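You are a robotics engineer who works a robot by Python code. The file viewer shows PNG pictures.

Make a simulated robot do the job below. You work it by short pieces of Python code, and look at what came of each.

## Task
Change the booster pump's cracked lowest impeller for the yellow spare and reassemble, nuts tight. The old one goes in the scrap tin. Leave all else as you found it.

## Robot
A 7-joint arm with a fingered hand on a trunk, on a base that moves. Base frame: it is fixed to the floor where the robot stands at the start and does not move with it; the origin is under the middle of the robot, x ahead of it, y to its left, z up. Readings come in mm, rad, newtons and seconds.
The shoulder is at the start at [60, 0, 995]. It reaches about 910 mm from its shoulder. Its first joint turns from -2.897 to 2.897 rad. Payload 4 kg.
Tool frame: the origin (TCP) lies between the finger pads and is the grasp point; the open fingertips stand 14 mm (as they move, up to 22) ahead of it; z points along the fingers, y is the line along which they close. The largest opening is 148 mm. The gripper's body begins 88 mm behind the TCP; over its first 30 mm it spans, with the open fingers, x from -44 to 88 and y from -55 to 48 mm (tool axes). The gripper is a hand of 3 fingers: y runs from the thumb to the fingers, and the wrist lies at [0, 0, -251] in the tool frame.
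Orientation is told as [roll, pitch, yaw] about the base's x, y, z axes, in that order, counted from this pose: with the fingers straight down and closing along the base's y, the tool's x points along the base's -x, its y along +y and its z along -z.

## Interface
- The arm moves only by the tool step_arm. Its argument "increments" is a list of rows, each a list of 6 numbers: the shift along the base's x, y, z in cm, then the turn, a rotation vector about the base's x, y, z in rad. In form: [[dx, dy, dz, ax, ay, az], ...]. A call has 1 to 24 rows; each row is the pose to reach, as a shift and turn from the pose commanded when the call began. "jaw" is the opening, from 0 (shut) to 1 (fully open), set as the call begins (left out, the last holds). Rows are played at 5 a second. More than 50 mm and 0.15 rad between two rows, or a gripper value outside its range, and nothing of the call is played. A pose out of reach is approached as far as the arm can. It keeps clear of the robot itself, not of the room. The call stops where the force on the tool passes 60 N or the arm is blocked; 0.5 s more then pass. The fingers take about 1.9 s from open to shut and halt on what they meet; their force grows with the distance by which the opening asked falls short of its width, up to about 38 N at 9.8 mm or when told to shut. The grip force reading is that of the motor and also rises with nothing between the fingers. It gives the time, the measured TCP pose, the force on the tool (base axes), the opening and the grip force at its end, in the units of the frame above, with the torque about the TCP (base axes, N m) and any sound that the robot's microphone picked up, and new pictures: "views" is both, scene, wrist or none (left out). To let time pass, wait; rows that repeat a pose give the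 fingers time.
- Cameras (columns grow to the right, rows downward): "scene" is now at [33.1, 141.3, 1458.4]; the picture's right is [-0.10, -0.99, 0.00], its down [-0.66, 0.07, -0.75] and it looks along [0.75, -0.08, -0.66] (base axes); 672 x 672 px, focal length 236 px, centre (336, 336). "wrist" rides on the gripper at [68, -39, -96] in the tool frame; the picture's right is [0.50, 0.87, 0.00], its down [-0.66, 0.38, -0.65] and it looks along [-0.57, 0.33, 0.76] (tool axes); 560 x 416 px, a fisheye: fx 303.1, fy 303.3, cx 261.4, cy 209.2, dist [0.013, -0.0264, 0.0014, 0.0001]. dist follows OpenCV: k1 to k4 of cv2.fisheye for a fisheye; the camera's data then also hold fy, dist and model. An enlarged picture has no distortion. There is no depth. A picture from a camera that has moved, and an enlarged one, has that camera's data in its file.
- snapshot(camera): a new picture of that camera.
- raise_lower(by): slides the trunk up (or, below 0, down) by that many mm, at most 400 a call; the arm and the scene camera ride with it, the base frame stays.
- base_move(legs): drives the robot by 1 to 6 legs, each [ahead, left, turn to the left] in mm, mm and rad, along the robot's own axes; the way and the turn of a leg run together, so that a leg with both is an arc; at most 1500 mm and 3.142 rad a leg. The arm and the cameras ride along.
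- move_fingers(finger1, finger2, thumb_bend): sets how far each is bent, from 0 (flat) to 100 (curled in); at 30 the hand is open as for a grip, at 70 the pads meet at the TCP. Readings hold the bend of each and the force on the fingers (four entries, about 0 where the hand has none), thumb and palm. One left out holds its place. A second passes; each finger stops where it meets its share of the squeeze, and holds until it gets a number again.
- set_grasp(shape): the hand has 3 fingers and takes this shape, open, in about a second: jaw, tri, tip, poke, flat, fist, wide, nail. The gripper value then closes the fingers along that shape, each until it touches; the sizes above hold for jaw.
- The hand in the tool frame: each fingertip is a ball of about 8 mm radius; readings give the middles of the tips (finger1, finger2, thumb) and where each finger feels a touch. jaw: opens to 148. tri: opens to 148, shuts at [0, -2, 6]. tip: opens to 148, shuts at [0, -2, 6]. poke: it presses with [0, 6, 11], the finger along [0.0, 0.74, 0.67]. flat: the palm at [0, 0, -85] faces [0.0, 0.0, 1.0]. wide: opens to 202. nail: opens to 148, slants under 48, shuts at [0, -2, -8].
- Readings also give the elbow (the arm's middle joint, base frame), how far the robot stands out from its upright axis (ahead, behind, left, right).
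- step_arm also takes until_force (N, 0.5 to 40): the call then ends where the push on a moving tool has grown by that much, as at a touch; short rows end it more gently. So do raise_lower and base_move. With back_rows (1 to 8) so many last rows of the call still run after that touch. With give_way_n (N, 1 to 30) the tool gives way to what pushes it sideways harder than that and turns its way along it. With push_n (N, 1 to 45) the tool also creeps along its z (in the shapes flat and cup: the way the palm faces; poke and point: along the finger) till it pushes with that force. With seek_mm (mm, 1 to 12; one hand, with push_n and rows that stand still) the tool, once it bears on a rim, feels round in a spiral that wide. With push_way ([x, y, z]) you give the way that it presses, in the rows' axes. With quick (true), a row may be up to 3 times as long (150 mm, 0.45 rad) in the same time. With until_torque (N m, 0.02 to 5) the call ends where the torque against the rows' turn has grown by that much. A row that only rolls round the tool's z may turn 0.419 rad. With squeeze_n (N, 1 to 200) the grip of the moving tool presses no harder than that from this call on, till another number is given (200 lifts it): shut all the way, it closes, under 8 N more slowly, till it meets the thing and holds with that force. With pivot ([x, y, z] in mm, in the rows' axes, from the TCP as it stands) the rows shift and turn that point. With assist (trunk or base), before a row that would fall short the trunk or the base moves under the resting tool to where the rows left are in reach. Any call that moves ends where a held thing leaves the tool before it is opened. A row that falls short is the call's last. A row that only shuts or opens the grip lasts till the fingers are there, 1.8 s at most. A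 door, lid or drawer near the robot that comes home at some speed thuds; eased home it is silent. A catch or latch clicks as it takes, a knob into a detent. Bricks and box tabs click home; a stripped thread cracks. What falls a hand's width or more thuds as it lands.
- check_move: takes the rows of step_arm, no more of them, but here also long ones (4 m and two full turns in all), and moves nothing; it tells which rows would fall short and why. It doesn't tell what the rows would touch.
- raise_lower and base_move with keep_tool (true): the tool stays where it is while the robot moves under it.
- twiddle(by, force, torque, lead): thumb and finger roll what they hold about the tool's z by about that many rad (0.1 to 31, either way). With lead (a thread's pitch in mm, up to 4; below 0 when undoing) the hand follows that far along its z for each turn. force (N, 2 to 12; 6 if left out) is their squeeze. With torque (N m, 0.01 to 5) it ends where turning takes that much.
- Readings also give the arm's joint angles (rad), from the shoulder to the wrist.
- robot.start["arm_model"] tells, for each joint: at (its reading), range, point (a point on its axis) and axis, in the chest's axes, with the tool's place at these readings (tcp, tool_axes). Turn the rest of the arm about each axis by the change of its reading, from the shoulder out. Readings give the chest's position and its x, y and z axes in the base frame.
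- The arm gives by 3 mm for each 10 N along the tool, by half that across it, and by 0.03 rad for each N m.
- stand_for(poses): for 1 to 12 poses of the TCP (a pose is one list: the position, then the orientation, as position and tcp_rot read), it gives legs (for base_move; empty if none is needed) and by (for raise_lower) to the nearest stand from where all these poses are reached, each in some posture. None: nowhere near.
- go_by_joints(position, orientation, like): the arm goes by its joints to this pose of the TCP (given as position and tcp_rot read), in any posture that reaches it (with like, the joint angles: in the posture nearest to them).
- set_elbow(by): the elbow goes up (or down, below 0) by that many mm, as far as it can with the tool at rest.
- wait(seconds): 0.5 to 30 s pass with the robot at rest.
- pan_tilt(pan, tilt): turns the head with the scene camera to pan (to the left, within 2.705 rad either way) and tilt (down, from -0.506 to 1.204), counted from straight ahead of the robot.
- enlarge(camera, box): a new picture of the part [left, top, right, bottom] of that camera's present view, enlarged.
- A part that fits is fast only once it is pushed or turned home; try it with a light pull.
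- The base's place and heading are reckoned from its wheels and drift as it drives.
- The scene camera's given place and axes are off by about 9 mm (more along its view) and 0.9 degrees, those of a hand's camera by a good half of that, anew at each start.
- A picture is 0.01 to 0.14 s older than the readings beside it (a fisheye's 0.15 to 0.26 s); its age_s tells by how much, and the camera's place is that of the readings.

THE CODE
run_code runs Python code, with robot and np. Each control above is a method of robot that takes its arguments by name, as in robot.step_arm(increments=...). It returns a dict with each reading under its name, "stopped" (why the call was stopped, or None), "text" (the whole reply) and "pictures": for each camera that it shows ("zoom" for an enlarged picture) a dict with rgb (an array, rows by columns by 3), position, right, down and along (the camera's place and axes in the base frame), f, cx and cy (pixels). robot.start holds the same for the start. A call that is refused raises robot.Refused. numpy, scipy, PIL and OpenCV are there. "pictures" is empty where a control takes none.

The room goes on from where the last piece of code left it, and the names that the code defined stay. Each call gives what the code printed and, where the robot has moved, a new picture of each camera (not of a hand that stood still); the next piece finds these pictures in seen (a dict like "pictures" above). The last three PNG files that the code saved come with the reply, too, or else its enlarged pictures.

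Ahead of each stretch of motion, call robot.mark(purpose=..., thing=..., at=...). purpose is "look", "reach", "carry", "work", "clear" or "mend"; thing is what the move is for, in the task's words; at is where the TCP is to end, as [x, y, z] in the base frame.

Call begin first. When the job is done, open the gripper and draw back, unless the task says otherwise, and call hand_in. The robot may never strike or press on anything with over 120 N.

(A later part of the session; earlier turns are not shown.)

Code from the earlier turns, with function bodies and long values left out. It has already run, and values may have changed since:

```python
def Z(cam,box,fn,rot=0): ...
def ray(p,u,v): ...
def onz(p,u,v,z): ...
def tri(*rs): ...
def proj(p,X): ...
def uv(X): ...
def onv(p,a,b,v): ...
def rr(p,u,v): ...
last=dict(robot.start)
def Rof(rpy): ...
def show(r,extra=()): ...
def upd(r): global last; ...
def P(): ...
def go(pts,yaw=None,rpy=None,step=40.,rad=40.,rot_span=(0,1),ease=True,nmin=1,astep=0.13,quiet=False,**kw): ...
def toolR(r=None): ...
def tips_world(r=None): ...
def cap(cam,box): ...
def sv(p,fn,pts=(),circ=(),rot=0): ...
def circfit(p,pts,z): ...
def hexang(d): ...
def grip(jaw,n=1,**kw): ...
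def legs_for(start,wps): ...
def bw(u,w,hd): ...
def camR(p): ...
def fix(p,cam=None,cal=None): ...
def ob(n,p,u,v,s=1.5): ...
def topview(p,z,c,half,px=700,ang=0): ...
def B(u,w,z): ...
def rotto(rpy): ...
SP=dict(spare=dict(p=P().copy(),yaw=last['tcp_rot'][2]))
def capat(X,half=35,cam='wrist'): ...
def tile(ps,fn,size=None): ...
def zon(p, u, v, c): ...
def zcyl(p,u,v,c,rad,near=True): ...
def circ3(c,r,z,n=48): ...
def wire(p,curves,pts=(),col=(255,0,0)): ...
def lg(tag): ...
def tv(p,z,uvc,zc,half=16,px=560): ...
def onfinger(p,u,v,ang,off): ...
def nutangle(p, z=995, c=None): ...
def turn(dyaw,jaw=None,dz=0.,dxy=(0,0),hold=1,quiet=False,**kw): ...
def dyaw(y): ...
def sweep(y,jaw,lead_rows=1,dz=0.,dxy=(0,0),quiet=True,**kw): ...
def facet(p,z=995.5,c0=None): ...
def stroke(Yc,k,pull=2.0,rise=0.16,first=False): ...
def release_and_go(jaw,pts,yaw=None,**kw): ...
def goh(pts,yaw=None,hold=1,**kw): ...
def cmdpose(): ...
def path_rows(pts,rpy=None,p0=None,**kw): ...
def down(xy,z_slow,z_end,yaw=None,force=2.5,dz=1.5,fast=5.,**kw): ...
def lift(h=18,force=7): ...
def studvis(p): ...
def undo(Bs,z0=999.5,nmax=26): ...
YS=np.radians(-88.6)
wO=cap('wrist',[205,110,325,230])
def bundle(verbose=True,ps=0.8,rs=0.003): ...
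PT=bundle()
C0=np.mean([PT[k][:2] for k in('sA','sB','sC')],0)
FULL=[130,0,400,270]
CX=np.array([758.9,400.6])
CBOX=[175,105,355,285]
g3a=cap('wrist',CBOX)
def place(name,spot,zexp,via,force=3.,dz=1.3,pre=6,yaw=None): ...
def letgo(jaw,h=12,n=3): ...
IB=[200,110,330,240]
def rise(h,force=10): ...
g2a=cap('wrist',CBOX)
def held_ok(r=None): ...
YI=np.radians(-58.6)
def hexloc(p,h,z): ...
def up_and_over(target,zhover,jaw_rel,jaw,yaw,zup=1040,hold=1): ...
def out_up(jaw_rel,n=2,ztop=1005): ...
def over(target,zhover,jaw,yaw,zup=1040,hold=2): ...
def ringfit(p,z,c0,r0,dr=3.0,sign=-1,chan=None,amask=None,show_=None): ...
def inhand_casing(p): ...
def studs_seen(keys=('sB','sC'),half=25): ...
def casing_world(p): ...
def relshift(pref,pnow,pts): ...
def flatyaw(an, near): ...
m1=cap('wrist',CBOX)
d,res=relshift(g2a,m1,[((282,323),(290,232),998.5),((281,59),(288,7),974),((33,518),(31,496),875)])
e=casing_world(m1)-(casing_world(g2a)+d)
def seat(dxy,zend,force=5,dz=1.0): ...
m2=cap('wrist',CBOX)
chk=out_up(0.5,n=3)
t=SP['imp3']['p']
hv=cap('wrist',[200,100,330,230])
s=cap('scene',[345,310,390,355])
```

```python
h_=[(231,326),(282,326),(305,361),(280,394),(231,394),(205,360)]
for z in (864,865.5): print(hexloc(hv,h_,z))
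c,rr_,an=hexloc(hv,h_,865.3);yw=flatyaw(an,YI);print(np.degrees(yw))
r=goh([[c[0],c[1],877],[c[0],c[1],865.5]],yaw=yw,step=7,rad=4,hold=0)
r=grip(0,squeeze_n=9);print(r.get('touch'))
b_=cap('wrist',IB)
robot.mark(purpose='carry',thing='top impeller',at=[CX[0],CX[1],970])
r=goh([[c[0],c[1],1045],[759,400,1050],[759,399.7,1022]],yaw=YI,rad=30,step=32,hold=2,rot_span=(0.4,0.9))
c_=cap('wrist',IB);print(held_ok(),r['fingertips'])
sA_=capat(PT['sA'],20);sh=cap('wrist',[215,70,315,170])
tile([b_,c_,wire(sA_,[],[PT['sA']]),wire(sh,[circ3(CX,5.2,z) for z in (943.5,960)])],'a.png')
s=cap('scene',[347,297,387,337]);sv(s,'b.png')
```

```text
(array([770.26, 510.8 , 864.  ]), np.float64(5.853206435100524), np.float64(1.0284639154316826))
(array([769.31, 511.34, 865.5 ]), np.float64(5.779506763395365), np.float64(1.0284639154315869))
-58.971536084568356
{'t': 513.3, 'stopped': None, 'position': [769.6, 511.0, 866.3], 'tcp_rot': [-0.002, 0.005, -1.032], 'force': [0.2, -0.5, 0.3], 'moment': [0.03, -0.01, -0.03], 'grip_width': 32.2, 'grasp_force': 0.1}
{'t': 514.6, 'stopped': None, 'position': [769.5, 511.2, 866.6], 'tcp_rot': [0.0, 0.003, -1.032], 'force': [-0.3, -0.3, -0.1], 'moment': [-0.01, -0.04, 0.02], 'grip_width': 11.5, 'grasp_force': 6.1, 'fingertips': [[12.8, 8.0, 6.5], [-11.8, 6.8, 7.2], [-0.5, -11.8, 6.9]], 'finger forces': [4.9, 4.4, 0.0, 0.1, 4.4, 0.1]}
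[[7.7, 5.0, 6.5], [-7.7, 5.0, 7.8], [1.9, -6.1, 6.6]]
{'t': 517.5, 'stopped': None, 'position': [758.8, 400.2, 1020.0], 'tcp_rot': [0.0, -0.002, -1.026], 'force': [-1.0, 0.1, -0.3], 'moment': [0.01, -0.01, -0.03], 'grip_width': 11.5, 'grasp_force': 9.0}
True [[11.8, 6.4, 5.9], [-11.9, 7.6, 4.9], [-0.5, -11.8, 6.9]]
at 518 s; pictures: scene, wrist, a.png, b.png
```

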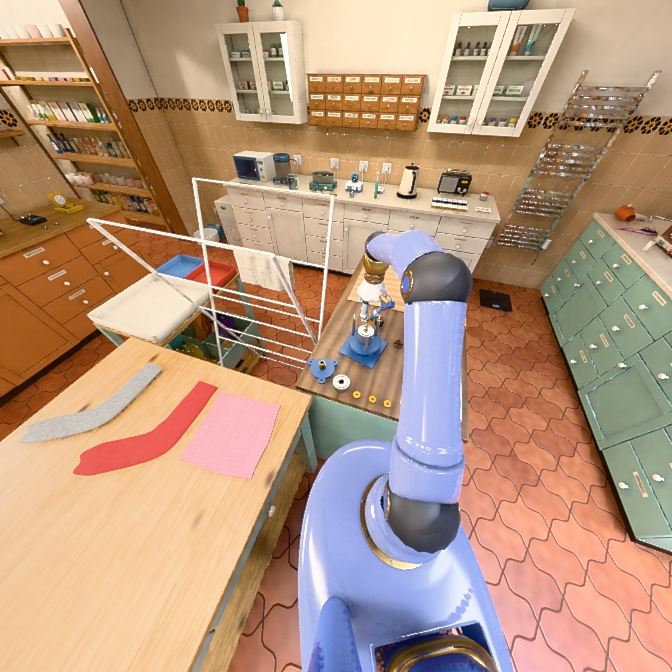

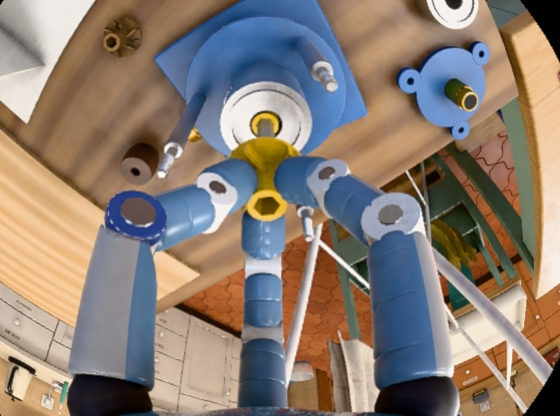

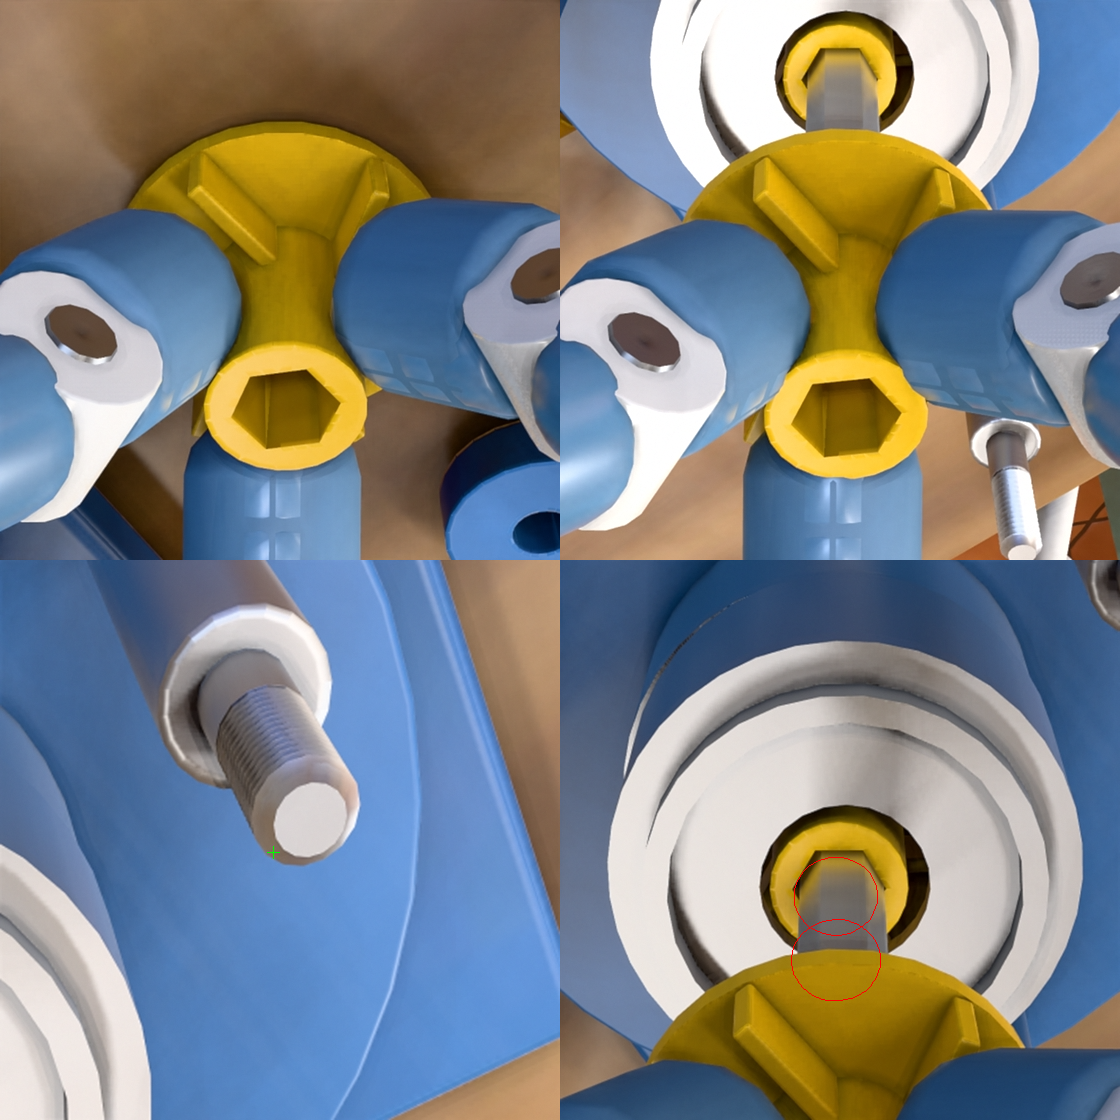

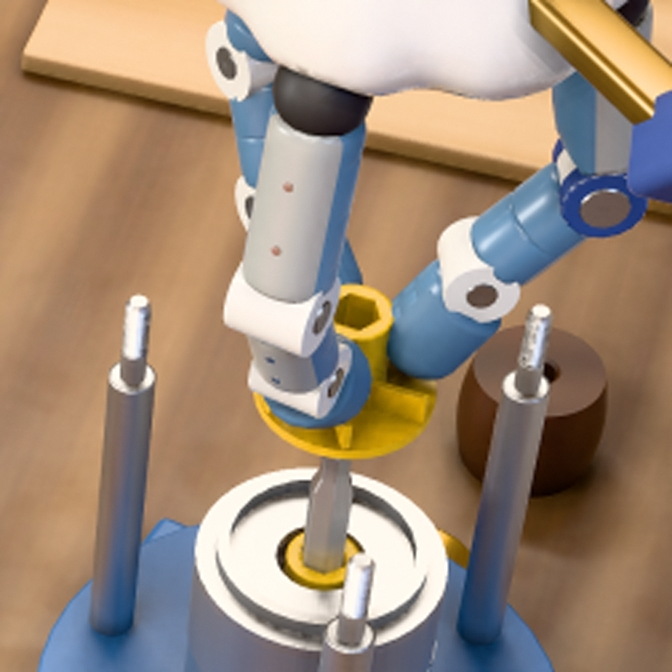

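```python
top,rr_,an=hexloc(c_,[(250,384),(307,378),(341,410),(317,450),(263,456),(231,424)],P()[2]+0.3);print(top,rr_,an)
print('disc',circfit(fix(c_),[(125,222),(180,168),(279,139),(380,170),(430,210)],P()[2]-22.3))
print('hub below',circfit(fix(sh),[(211,325),(230,277),(280,258),(330,279),(349,325)],943.5),onz(fix(sA_),308,259,PT['sA'][2])-PT['sA'])
print('shaft hex',np.degrees(np.arctan2(*(onz(fix(sh),303,291,943.5)-onz(fix(sh),257,291,943.5))[1::-1])))
```

```text
[ 759.69  400.98 1020.3 ] 5.873446118271411 9.923588230614394
disc (array([759.68, 400.48]), np.float64(20.503490248240297), np.float64(0.3222816322694264))
hub below (array([757.69, 401.77]), np.float64(8.535037456633775), np.float64(0.08058920972305117)) [-0.82  2.34  0.  ]
shaft hex 61.63695776627522
at 518 s; pictures: none, as the robot has not moved
```

```python
c=cmdpose();print(c,P());tgt=c[:2]+[-1.0,1.3]
r=down(tgt,1009,984,yaw=last['tcp_rot'][2]-np.radians(8.3),dz=1.8,fast=3,force=3.5);print(r['finger forces'])
q=cap('wrist',IB)
if not r['stopped']:
    r=down(tgt,975,963,dz=1.3,fast=4,force=5,squeeze_n=7);print(r['finger forces'])
q2=cap('wrist',IB);tile([q,q2],'a.png');s=cap('scene',[345,305,390,350]);sv(s,'b.png')
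```

```text
[ 758.93  399.8  1021.37] [ 758.8  400.2 1020. ]
{'t': 521.6, 'stopped': None, 'position': [756.8, 400.5, 984.3], 'tcp_rot': [0.0, -0.002, -1.161], 'force': [0.7, -2.2, 0.1], 'moment': [-0.02, 0.0, -0.01], 'grip_width': 11.9, 'grasp_force': 9.0}
[7.3, 10.2, 0.0, 0.2, 8.6, 0.0]
{'t': 524.1, 'stopped': "stopped in row 10: the force on the tool changed by as much as was asked; the commanded pose now lies on the row's line, as far along as the tool got", 'position': [758.0, 399.6, 969.4], 'tcp_rot': [0.0, -0.001, -1.161], 'force': [0.8, -1.4, 1.4], 'moment': [0.0, -0.05, -0.03], 'grip_width': 11.5, 'grasp_force': 6.7}
[6.7, 8.9, 0.0, 0.0, 8.2, 0.1]
at 524 s; pictures: scene, wrist, a.png, b.png
```

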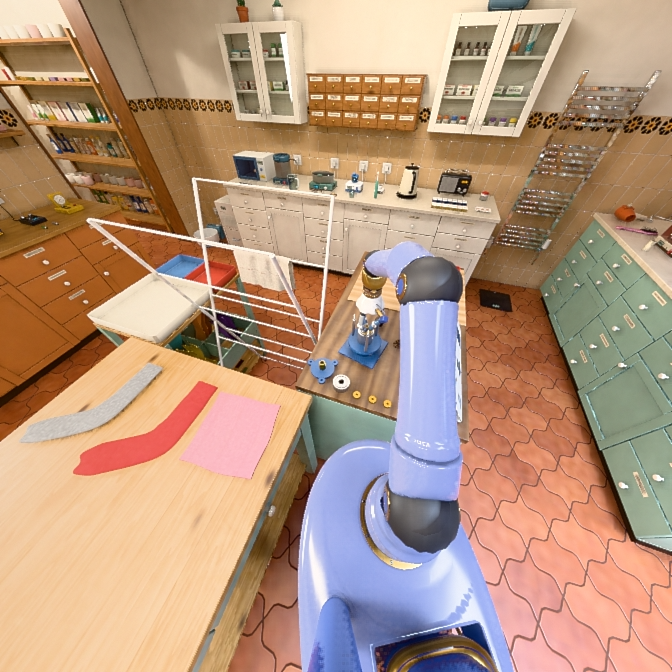

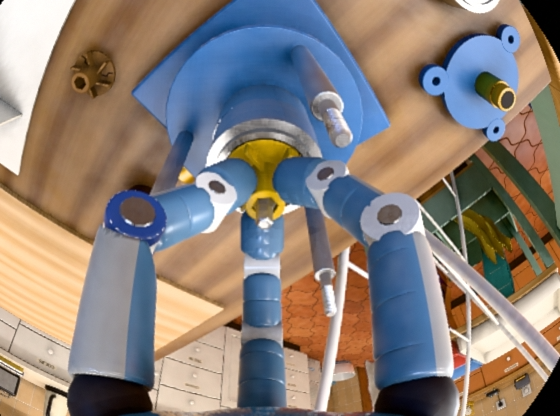

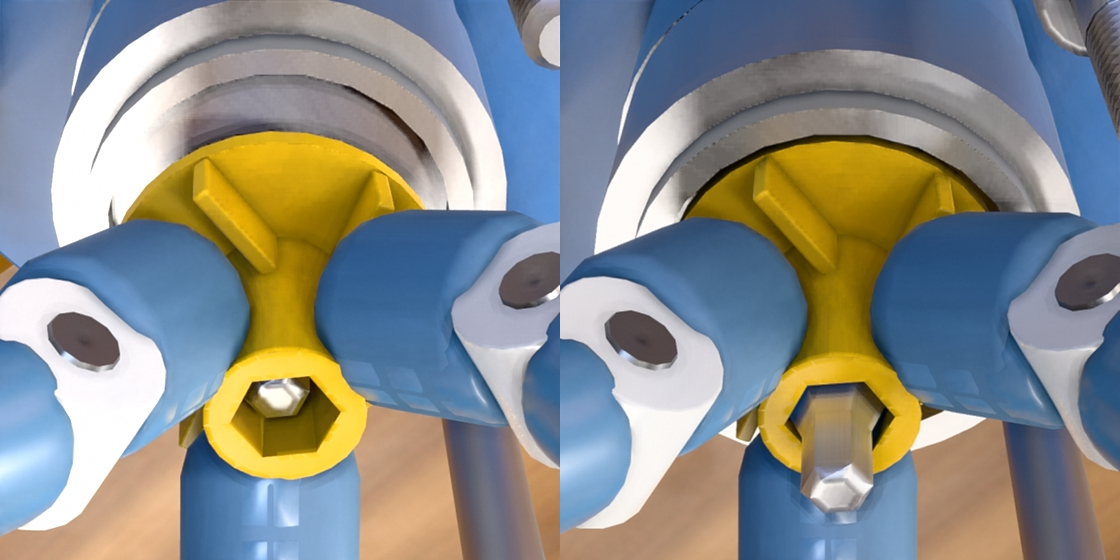

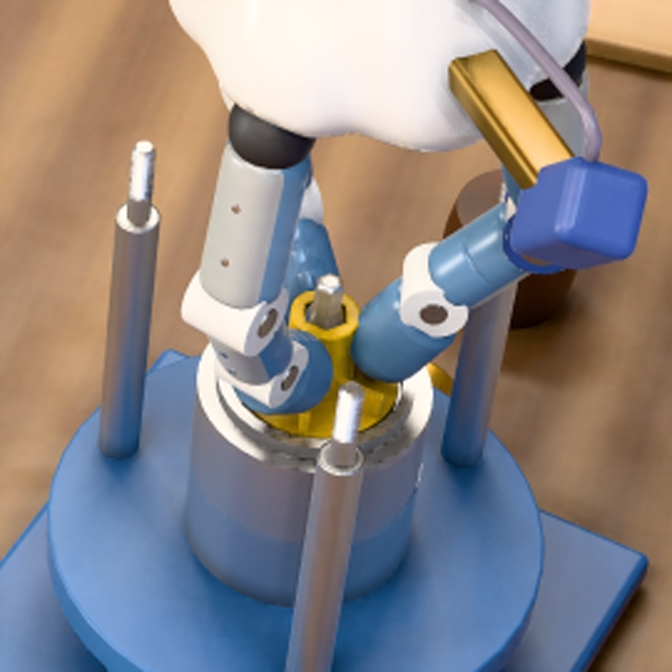

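```python
robot.mark(purpose='clear',thing='top impeller',at=[CX[0],CX[1],1010])
chk=out_up(0.2,ztop=1012)
t=SP['cas3']['p'];Y3=np.radians(-70)
robot.mark(purpose='reach',thing='top stage casing',at=list(t))
over(t,t[2]+30,0.46,Y3,zup=1035,hold=2)
hv=cap('wrist',[150,50,380,280]);cc,rr_,n=ringfit(hv,866,t,29.3,dr=4);print(cc,rr_,n,t,casing_world(hv) if 0 else '')
tile([chk,hv],'a.png')
```

```text
{'t': 526.4, 'stopped': None, 'position': [758.9, 402.0, 1011.0], 'tcp_rot': [0.0, -0.002, -1.161], 'force': [0.0, 0.0, 0.2], 'moment': [-0.01, 0.03, 0.01], 'grip_width': 29.1, 'grasp_force': 0.0}
{'t': 529.1, 'stopped': None, 'position': [743.6, 594.1, 890.0], 'tcp_rot': [0.0, 0.002, -1.229], 'force': [0.4, 0.3, 0.0], 'moment': [0.01, 0.03, 0.01], 'grip_width': 66.8, 'grasp_force': 0.1}
[745.34 592.55] 28.941831842164778 126 [743.9 592.5 860. ]
at 529 s; pictures: scene, wrist, a.png
```

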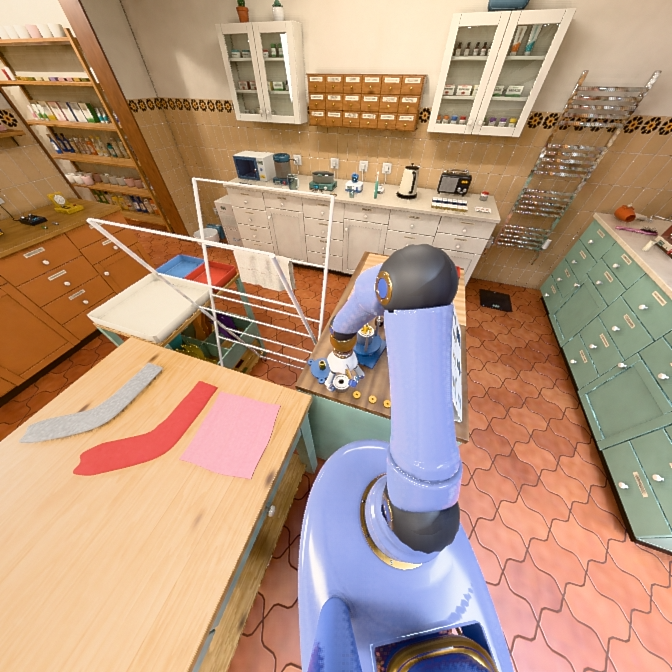

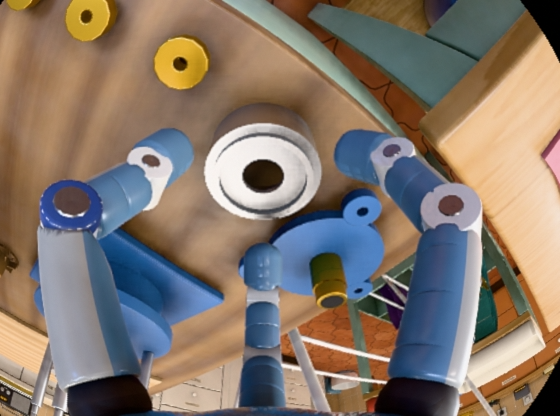

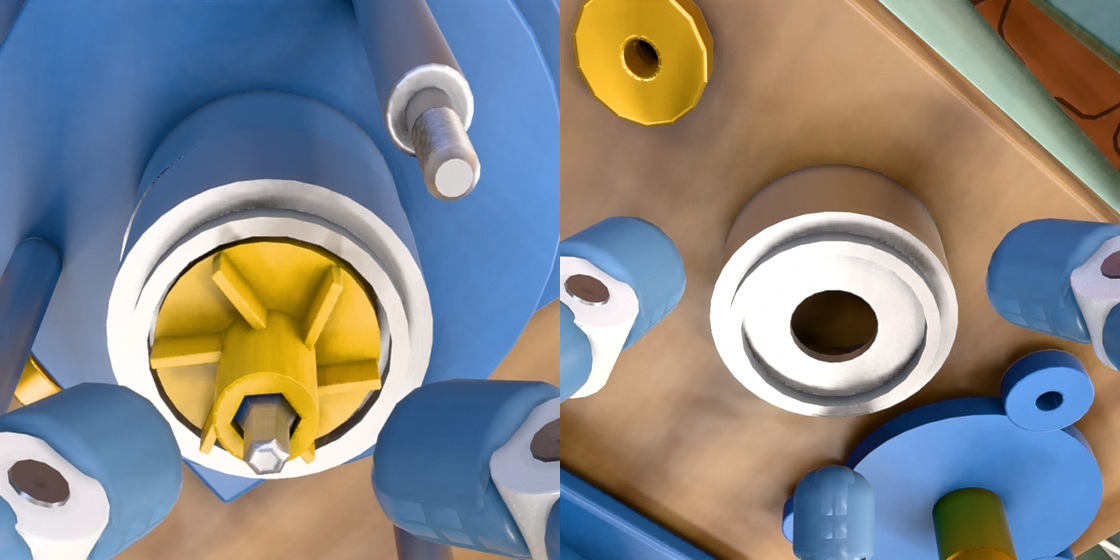

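```python
c=cmdpose()
r=goh([[c[0]+0.3,c[1]+0.5,861]],step=14,hold=0)
r=grip(0,squeeze_n=12)
robot.mark(purpose='carry',thing='top stage casing',at=[CX[0],CX[1],964])
r=goh([[t[0],t[1],1040],[758.4,401.3,1058],[758.4,401.3,1005],[758.4,401.3,974]],yaw=YS,rad=30,step=32,hold=2,rot_span=(0.3,0.75))
m1=cap('wrist',CBOX);print(casing_world(m1),casing_world(g3a),held_ok());tile([m1,g3a],'a.png')
sA_=capat(PT['sA'],20);sv(fix(sA_),'b.png',[PT['sA']])
s=cap('scene',[345,305,390,350]);sv(s,'c.png')
```

```text
{'t': 530.4, 'stopped': None, 'position': [743.9, 592.8, 860.4], 'tcp_rot': [-0.001, 0.004, -1.227], 'force': [-0.2, 0.3, -0.1], 'moment': [0.0, 0.02, 0.06], 'grip_width': 66.8, 'grasp_force': 0.0}
{'t': 531.5, 'stopped': None, 'position': [743.7, 592.7, 860.3], 'tcp_rot': [-0.001, 0.002, -1.227], 'force': [0.4, -0.7, 0.4], 'moment': [-0.03, 0.04, 0.01], 'grip_width': 50.6, 'grasp_force': 12.5, 'fingertips': [[27.6, 16.8, 6.3], [-31.3, 17.8, 6.3], [0.5, -32.8, 6.4]], 'finger forces': [6.0, 6.0, 0.0, 0.0, 6.6, 0.0]}
{'t': 535.3, 'stopped': None, 'position': [759.1, 400.7, 973.1], 'tcp_rot': [-0.002, -0.003, -1.546], 'force': [1.0, 0.3, -0.8], 'moment': [-0.02, 0.0, 0.0], 'grip_width': 50.5, 'grasp_force': 11.7}
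[761.58 399.4  979.4 ] [759.63 398.64 968.2 ] True
at 535 s; pictures: scene, wrist, a.png, b.png, c.png
```

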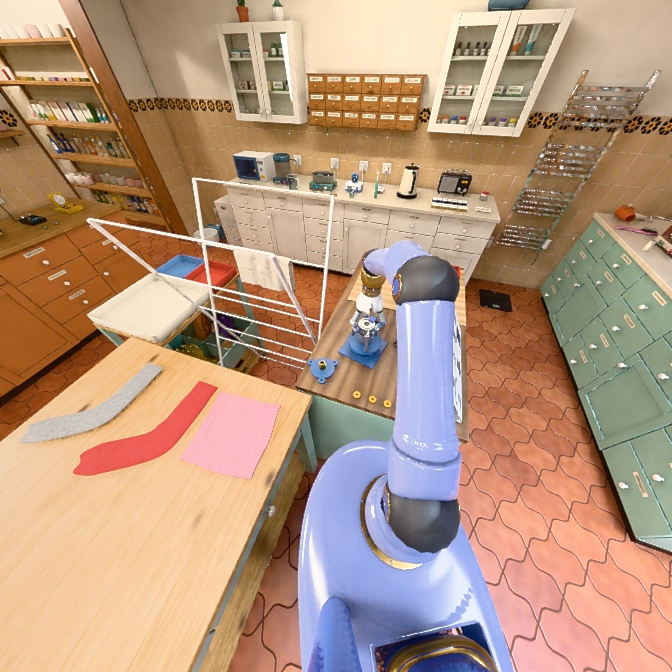

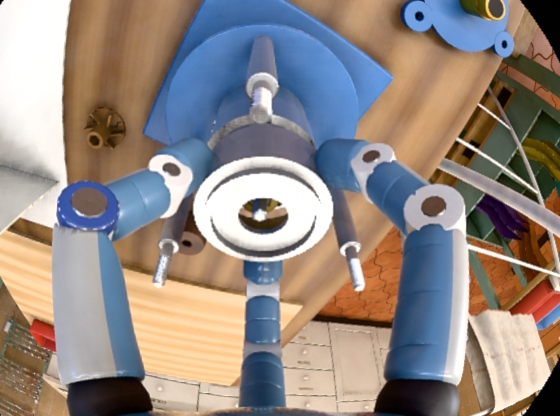

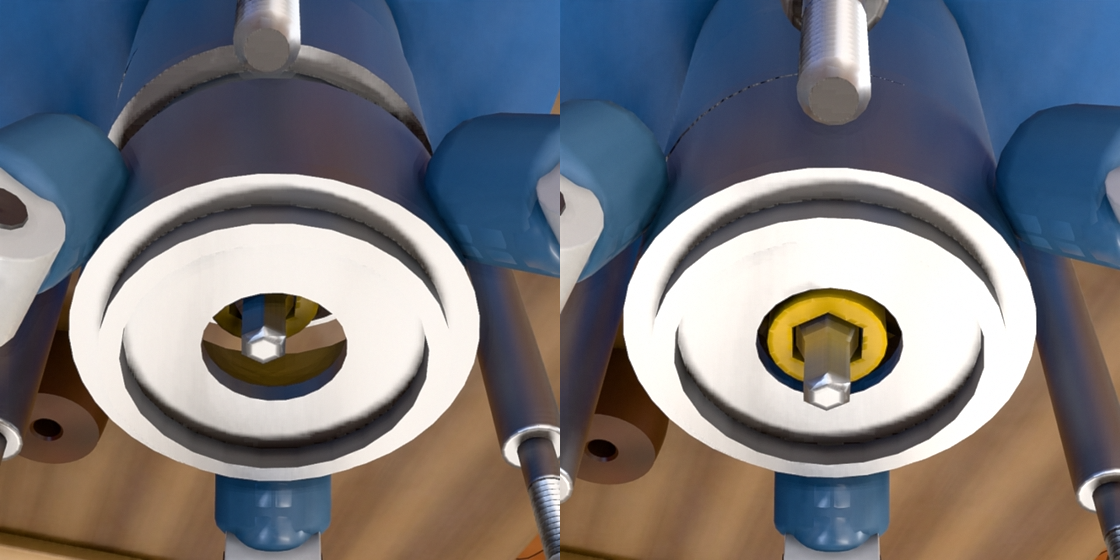

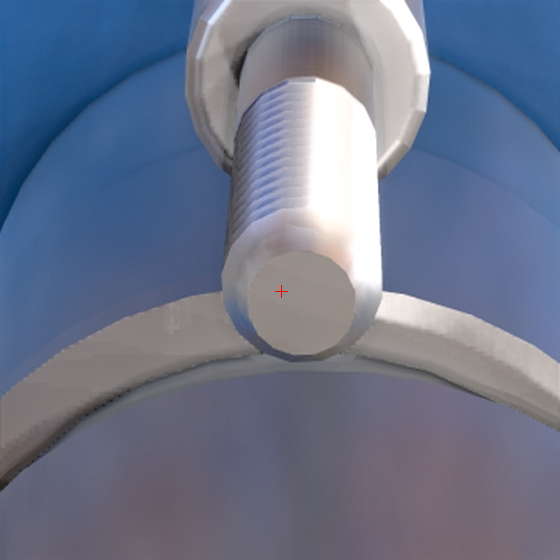

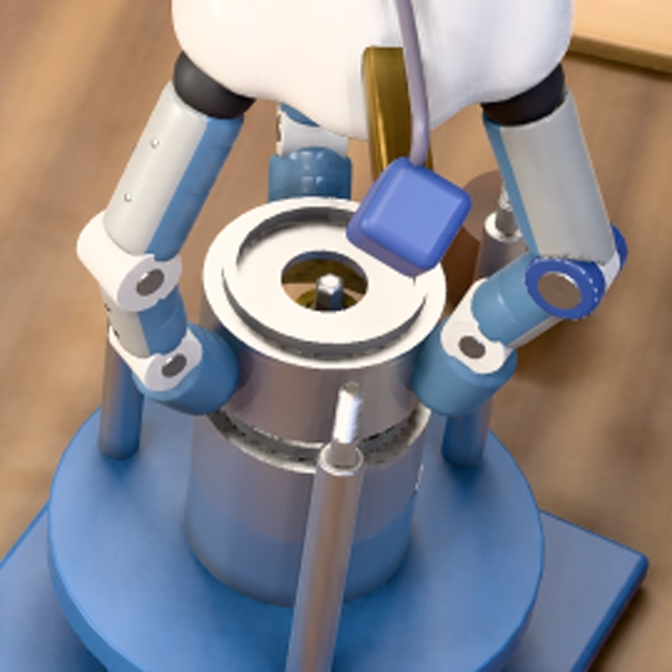

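```python
print(onz(fix(m1),264,349,980.3))
r=seat((-1.25,-0.6),957,dz=1.1)
m2=cap('wrist',CBOX);tile([m2,g3a],'a.png');s=cap('scene',[345,305,390,350]);sv(s,'b.png');print(casing_world(m2),casing_world(g3a))
```

```text
[759.99 399.44 980.3 ]
{'t': 537.8, 'stopped': "stopped in row 10: the force on the tool changed by as much as was asked; the commanded pose now lies on the row's line, as far along as the tool got", 'position': [757.3, 401.3, 968.1], 'tcp_rot': [-0.002, -0.002, -1.546], 'force': [-0.2, 0.5, -1.7], 'moment': [0.04, 0.01, -0.02], 'grip_width': 50.5, 'grasp_force': 11.7}
[758.74 399.12 973.53] [759.63 398.64 968.2 ]
at 538 s; pictures: scene, wrist, a.png, b.png
```

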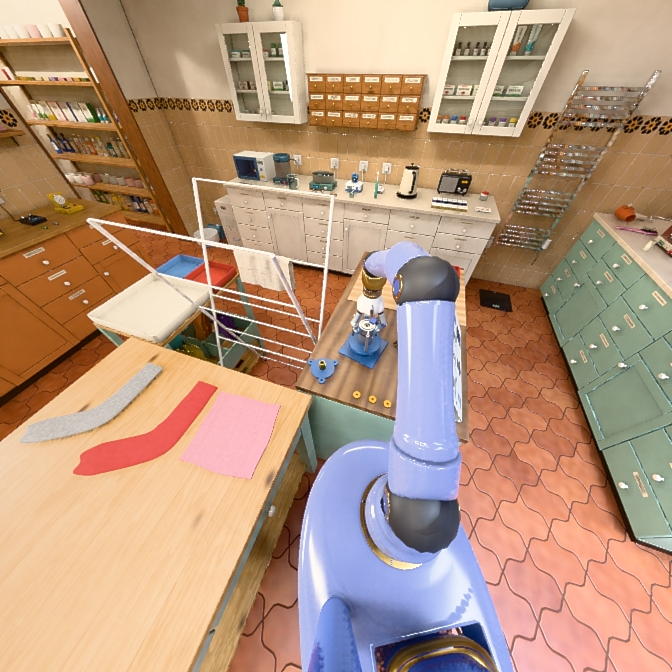

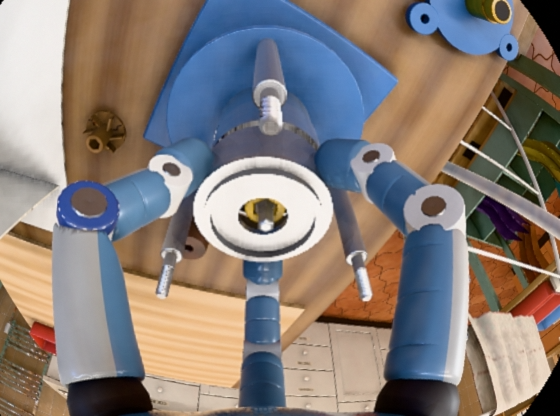

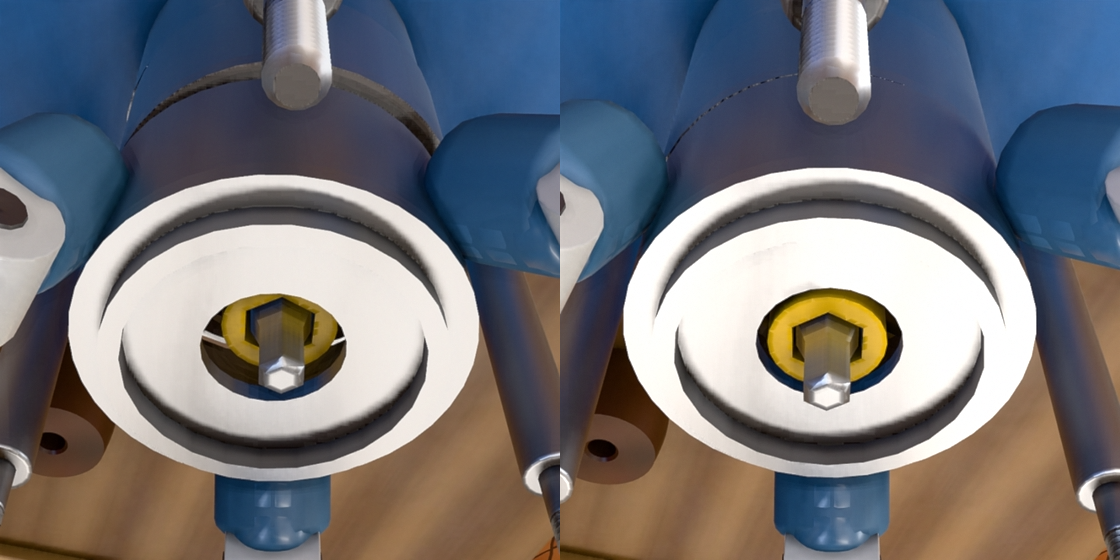

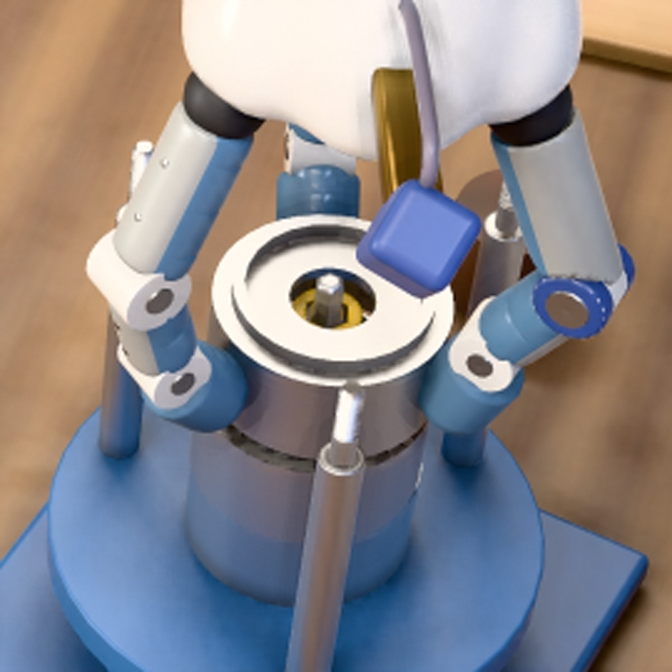

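```python
c=cmdpose();print(c)
rows=[[0.04,0.05,0.04,0,0,0],[0.08,0.105,0.05,0,0,0],[0.08,0.105,0.03,0,0,0]]+[[0.08,0.105,-0.09*i,0,0,0] for i in range(1,13)]
r=upd(robot.step_arm(increments=rows,until_force=6));show(r)
m2=cap('wrist',CBOX);tile([m2,g3a],'a.png');s=cap('scene',[345,305,390,350]);sv(s,'b.png');print(casing_world(m2),casing_world(g3a))
```

```text
[757.   400.59 968.67]
{'t': 540.7, 'stopped': "stopped in row 12: the force on the tool changed by as much as was asked; the commanded pose now lies on the row's line, as far along as the tool got", 'position': [759.1, 402.4, 964.8], 'tcp_rot': [-0.002, -0.003, -1.546], 'force': [-0.1, 0.6, -1.2], 'moment': [-0.01, -0.04, -0.05], 'grip_width': 50.5, 'grasp_force': 12.3}
[759.82 400.84 969.8 ] [759.63 398.64 968.2 ]
at 541 s; pictures: scene, wrist, a.png, b.png
```

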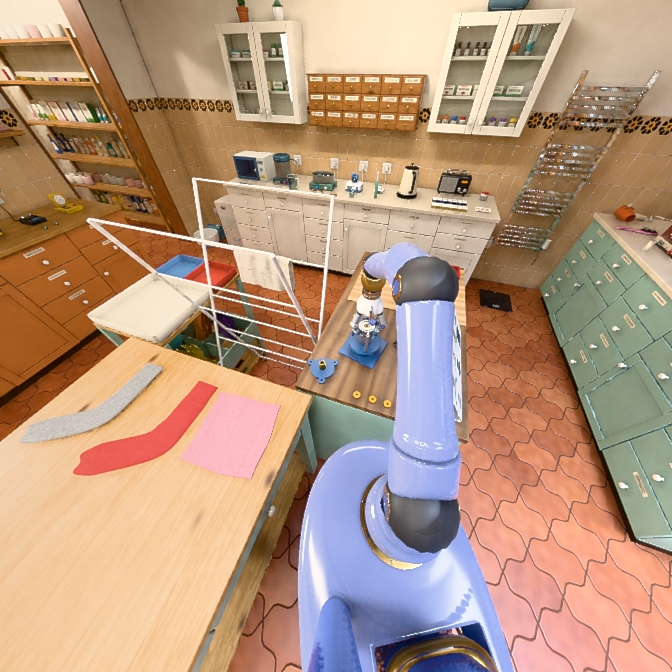

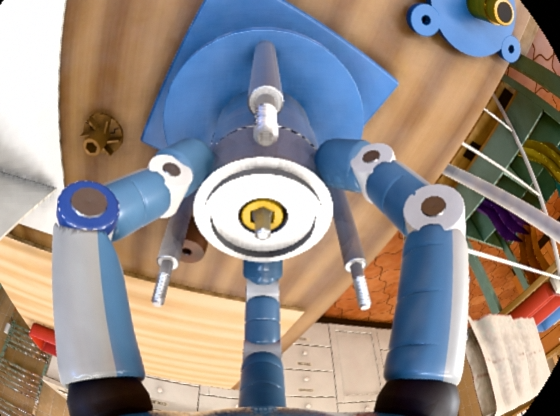

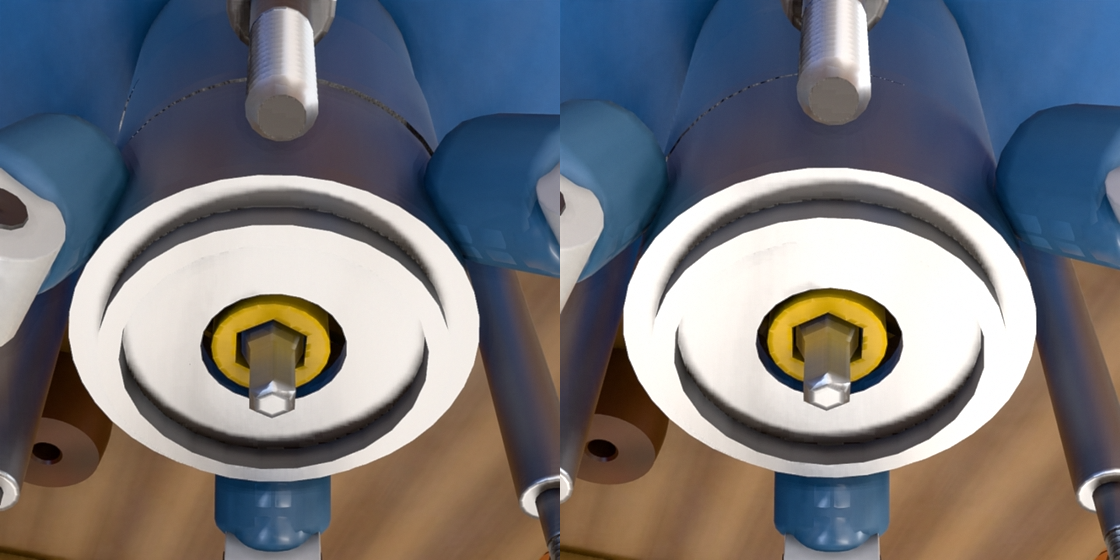

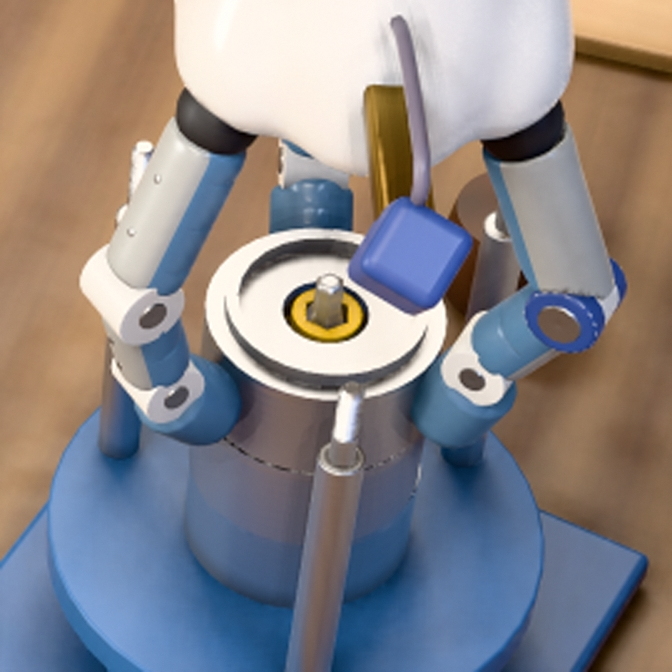

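```python
robot.mark(purpose='clear',thing='top stage casing',at=[CX[0],CX[1],1010])
chk=out_up(0.48,n=3,ztop=1012)
t=SP['cover']['p']
robot.mark(purpose='reach',thing='pump cover',at=list(t))
over(t,t[2]+28,0.25,YS,zup=1035,hold=2)
hv=cap('wrist',[205,110,325,230]);hv2=cap('wrist',FULL)
tile([chk,hv,hv2],'a.png');s=cap('scene',[335,290,405,360]);sv(s,'b.png');s_stack=s
```

```text
{'t': 543.4, 'stopped': None, 'position': [756.5, 400.4, 1011.1], 'tcp_rot': [0.0, -0.005, -1.546], 'force': [0.0, -0.6, -0.2], 'moment': [0.02, 0.02, -0.01], 'grip_width': 70.5, 'grasp_force': 0.2}
{'t': 546.2, 'stopped': None, 'position': [837.9, 572.9, 901.9], 'tcp_rot': [0.001, 0.001, -1.545], 'force': [-1.2, -0.4, -0.1], 'moment': [0.02, 0.01, 0.02], 'grip_width': 36.4, 'grasp_force': 0.1}
at 546 s; pictures: scene, wrist, a.png, b.png
```

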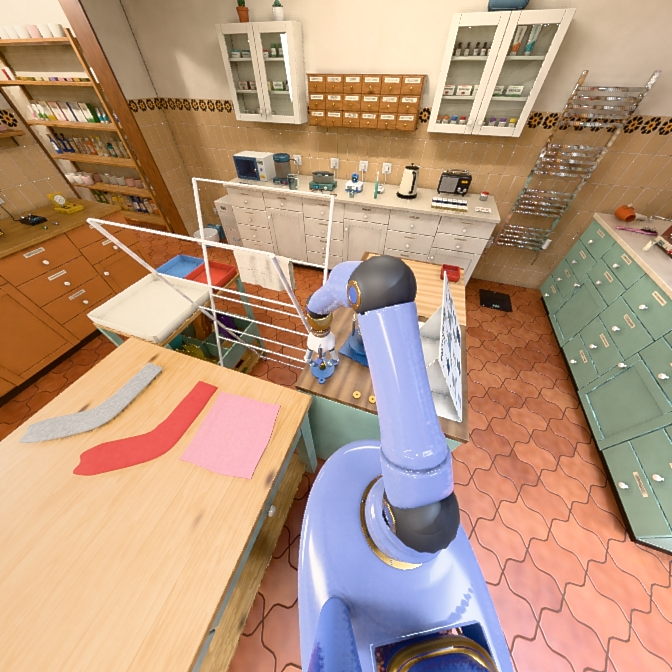

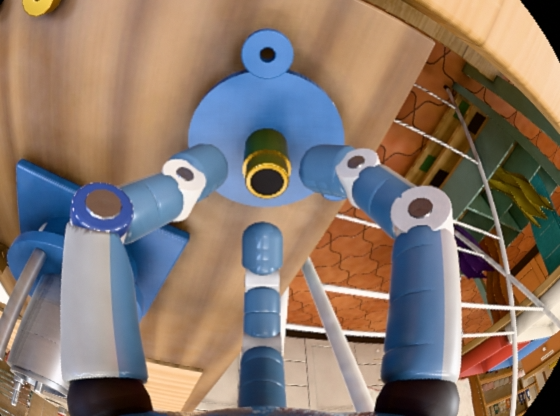

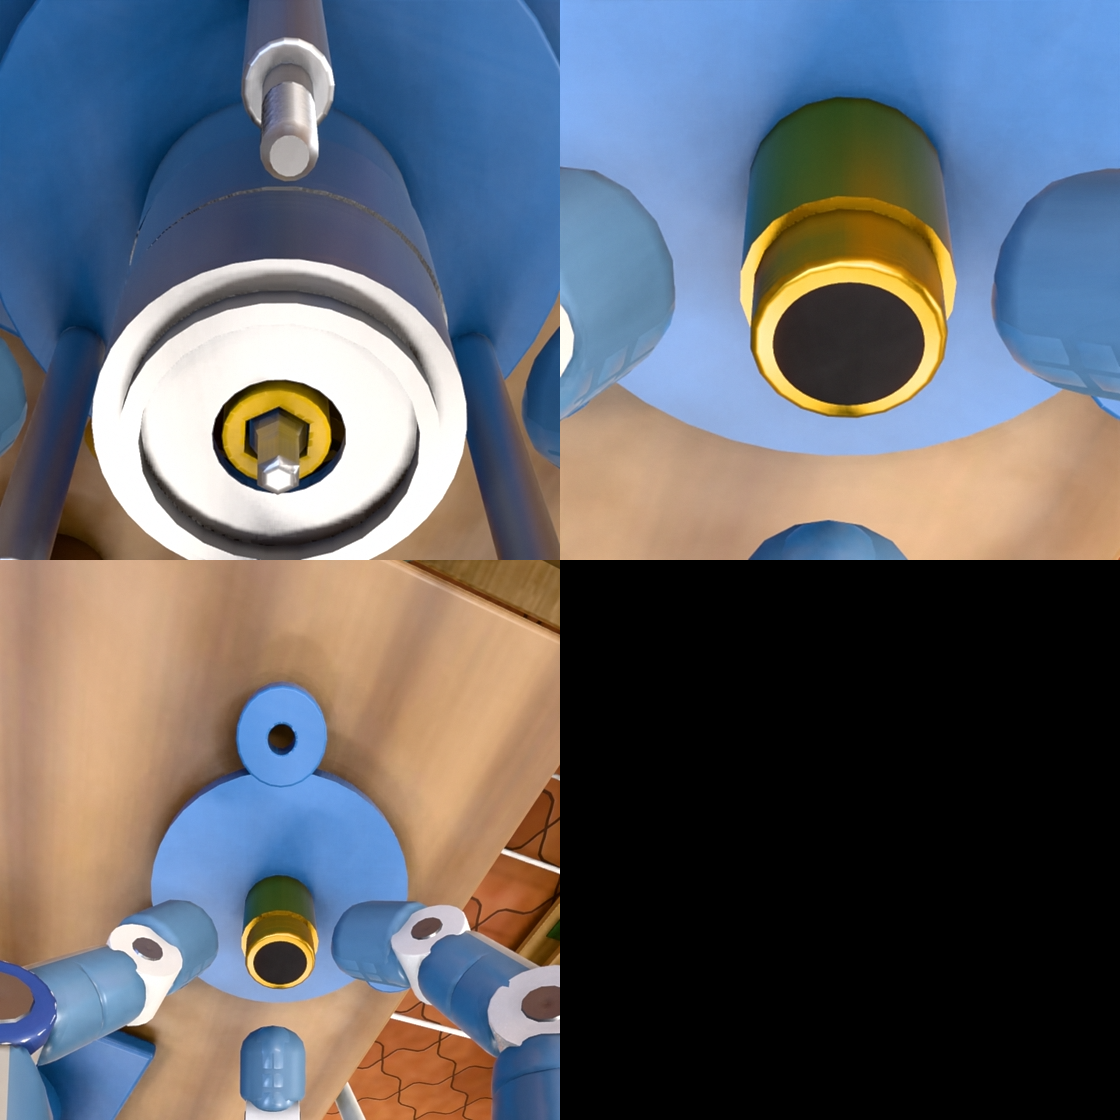

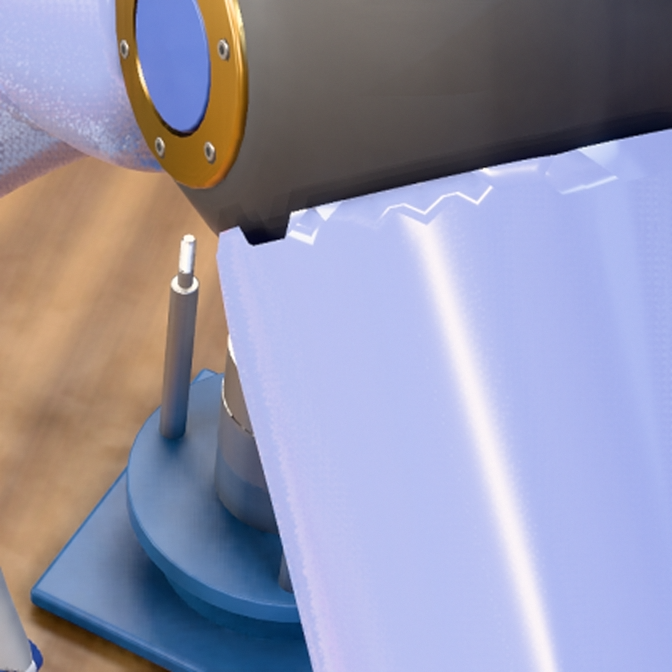

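```python
q=cap('wrist',[0,250,110,410]);sv(q,'a.png',rot=180)
cv=[circ3(C0,29.2,z) for z in (892,918,944,970)]
wire(q,cv).rotate(180).save('b.png')
```

```text
at 546 s; pictures: a.png, b.png
```

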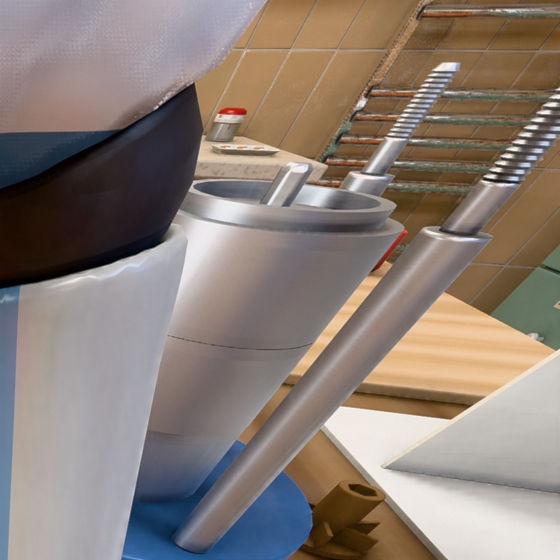

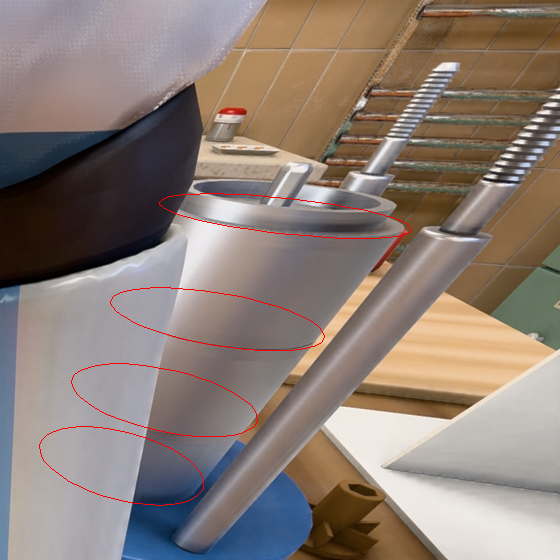

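```python
o=onz(fix(hv),289,343,888);print(o,'ref',onz(fix(wO),264,325,1018.3))
r=goh([[o[0]-0.3,o[1]+0.3,890],[o[0]-0.3,o[1]+0.3,874.5]],step=10,rad=4,hold=0)
r=grip(0,squeeze_n=18)
robot.mark(purpose='carry',thing='pump cover',at=[CX[0],CX[1],1005])
r=goh([[o[0],o[1],1040],[758.6,400.3,1068],[758.6,400.3,1039]],yaw=YS,rad=25,step=30,hold=2)
cv1=cap('wrist',FULL);cv1a=cap('wrist',[215,10,315,110]);cv1b=cap('wrist',[310,190,370,250]);cv1c=cap('wrist',[230,180,310,260])
tile([cv1,cv1a,cv1b,cv1c],'a.png');s=cap('scene',[345,295,395,345]);sv(s,'b.png');print(held_ok())
```

```text
[839.16 574.55 888.  ] ref [ 759.1   400.87 1018.3 ]
{'t': 547.6, 'stopped': None, 'position': [839.3, 574.2, 875.6], 'tcp_rot': [0.001, 0.001, -1.545], 'force': [-0.5, 0.3, 0.0], 'moment': [-0.02, -0.02, 0.0], 'grip_width': 36.4, 'grasp_force': 0.0}
{'t': 548.9, 'stopped': None, 'position': [839.4, 574.2, 875.3], 'tcp_rot': [0.001, 0.001, -1.545], 'force': [0.2, -0.7, 0.2], 'moment': [0.01, 0.01, 0.02], 'grip_width': 21.4, 'grasp_force': 12.7, 'fingertips': [[12.2, 6.8, 4.8], [-16.0, 8.2, 4.6], [-0.6, -18.1, 5.8]], 'finger forces': [7.1, 8.3, 0.0, 0.0, 7.6, 0.0]}
{'t': 552.5, 'stopped': None, 'position': [758.5, 400.2, 1041.0], 'tcp_rot': [0.001, 0.001, -1.545], 'force': [-0.2, 0.1, -3.0], 'moment': [0.02, 0.02, -0.01], 'grip_width': 20.7, 'grasp_force': 17.6}
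True
at 553 s; pictures: scene, wrist, a.png, b.png
```

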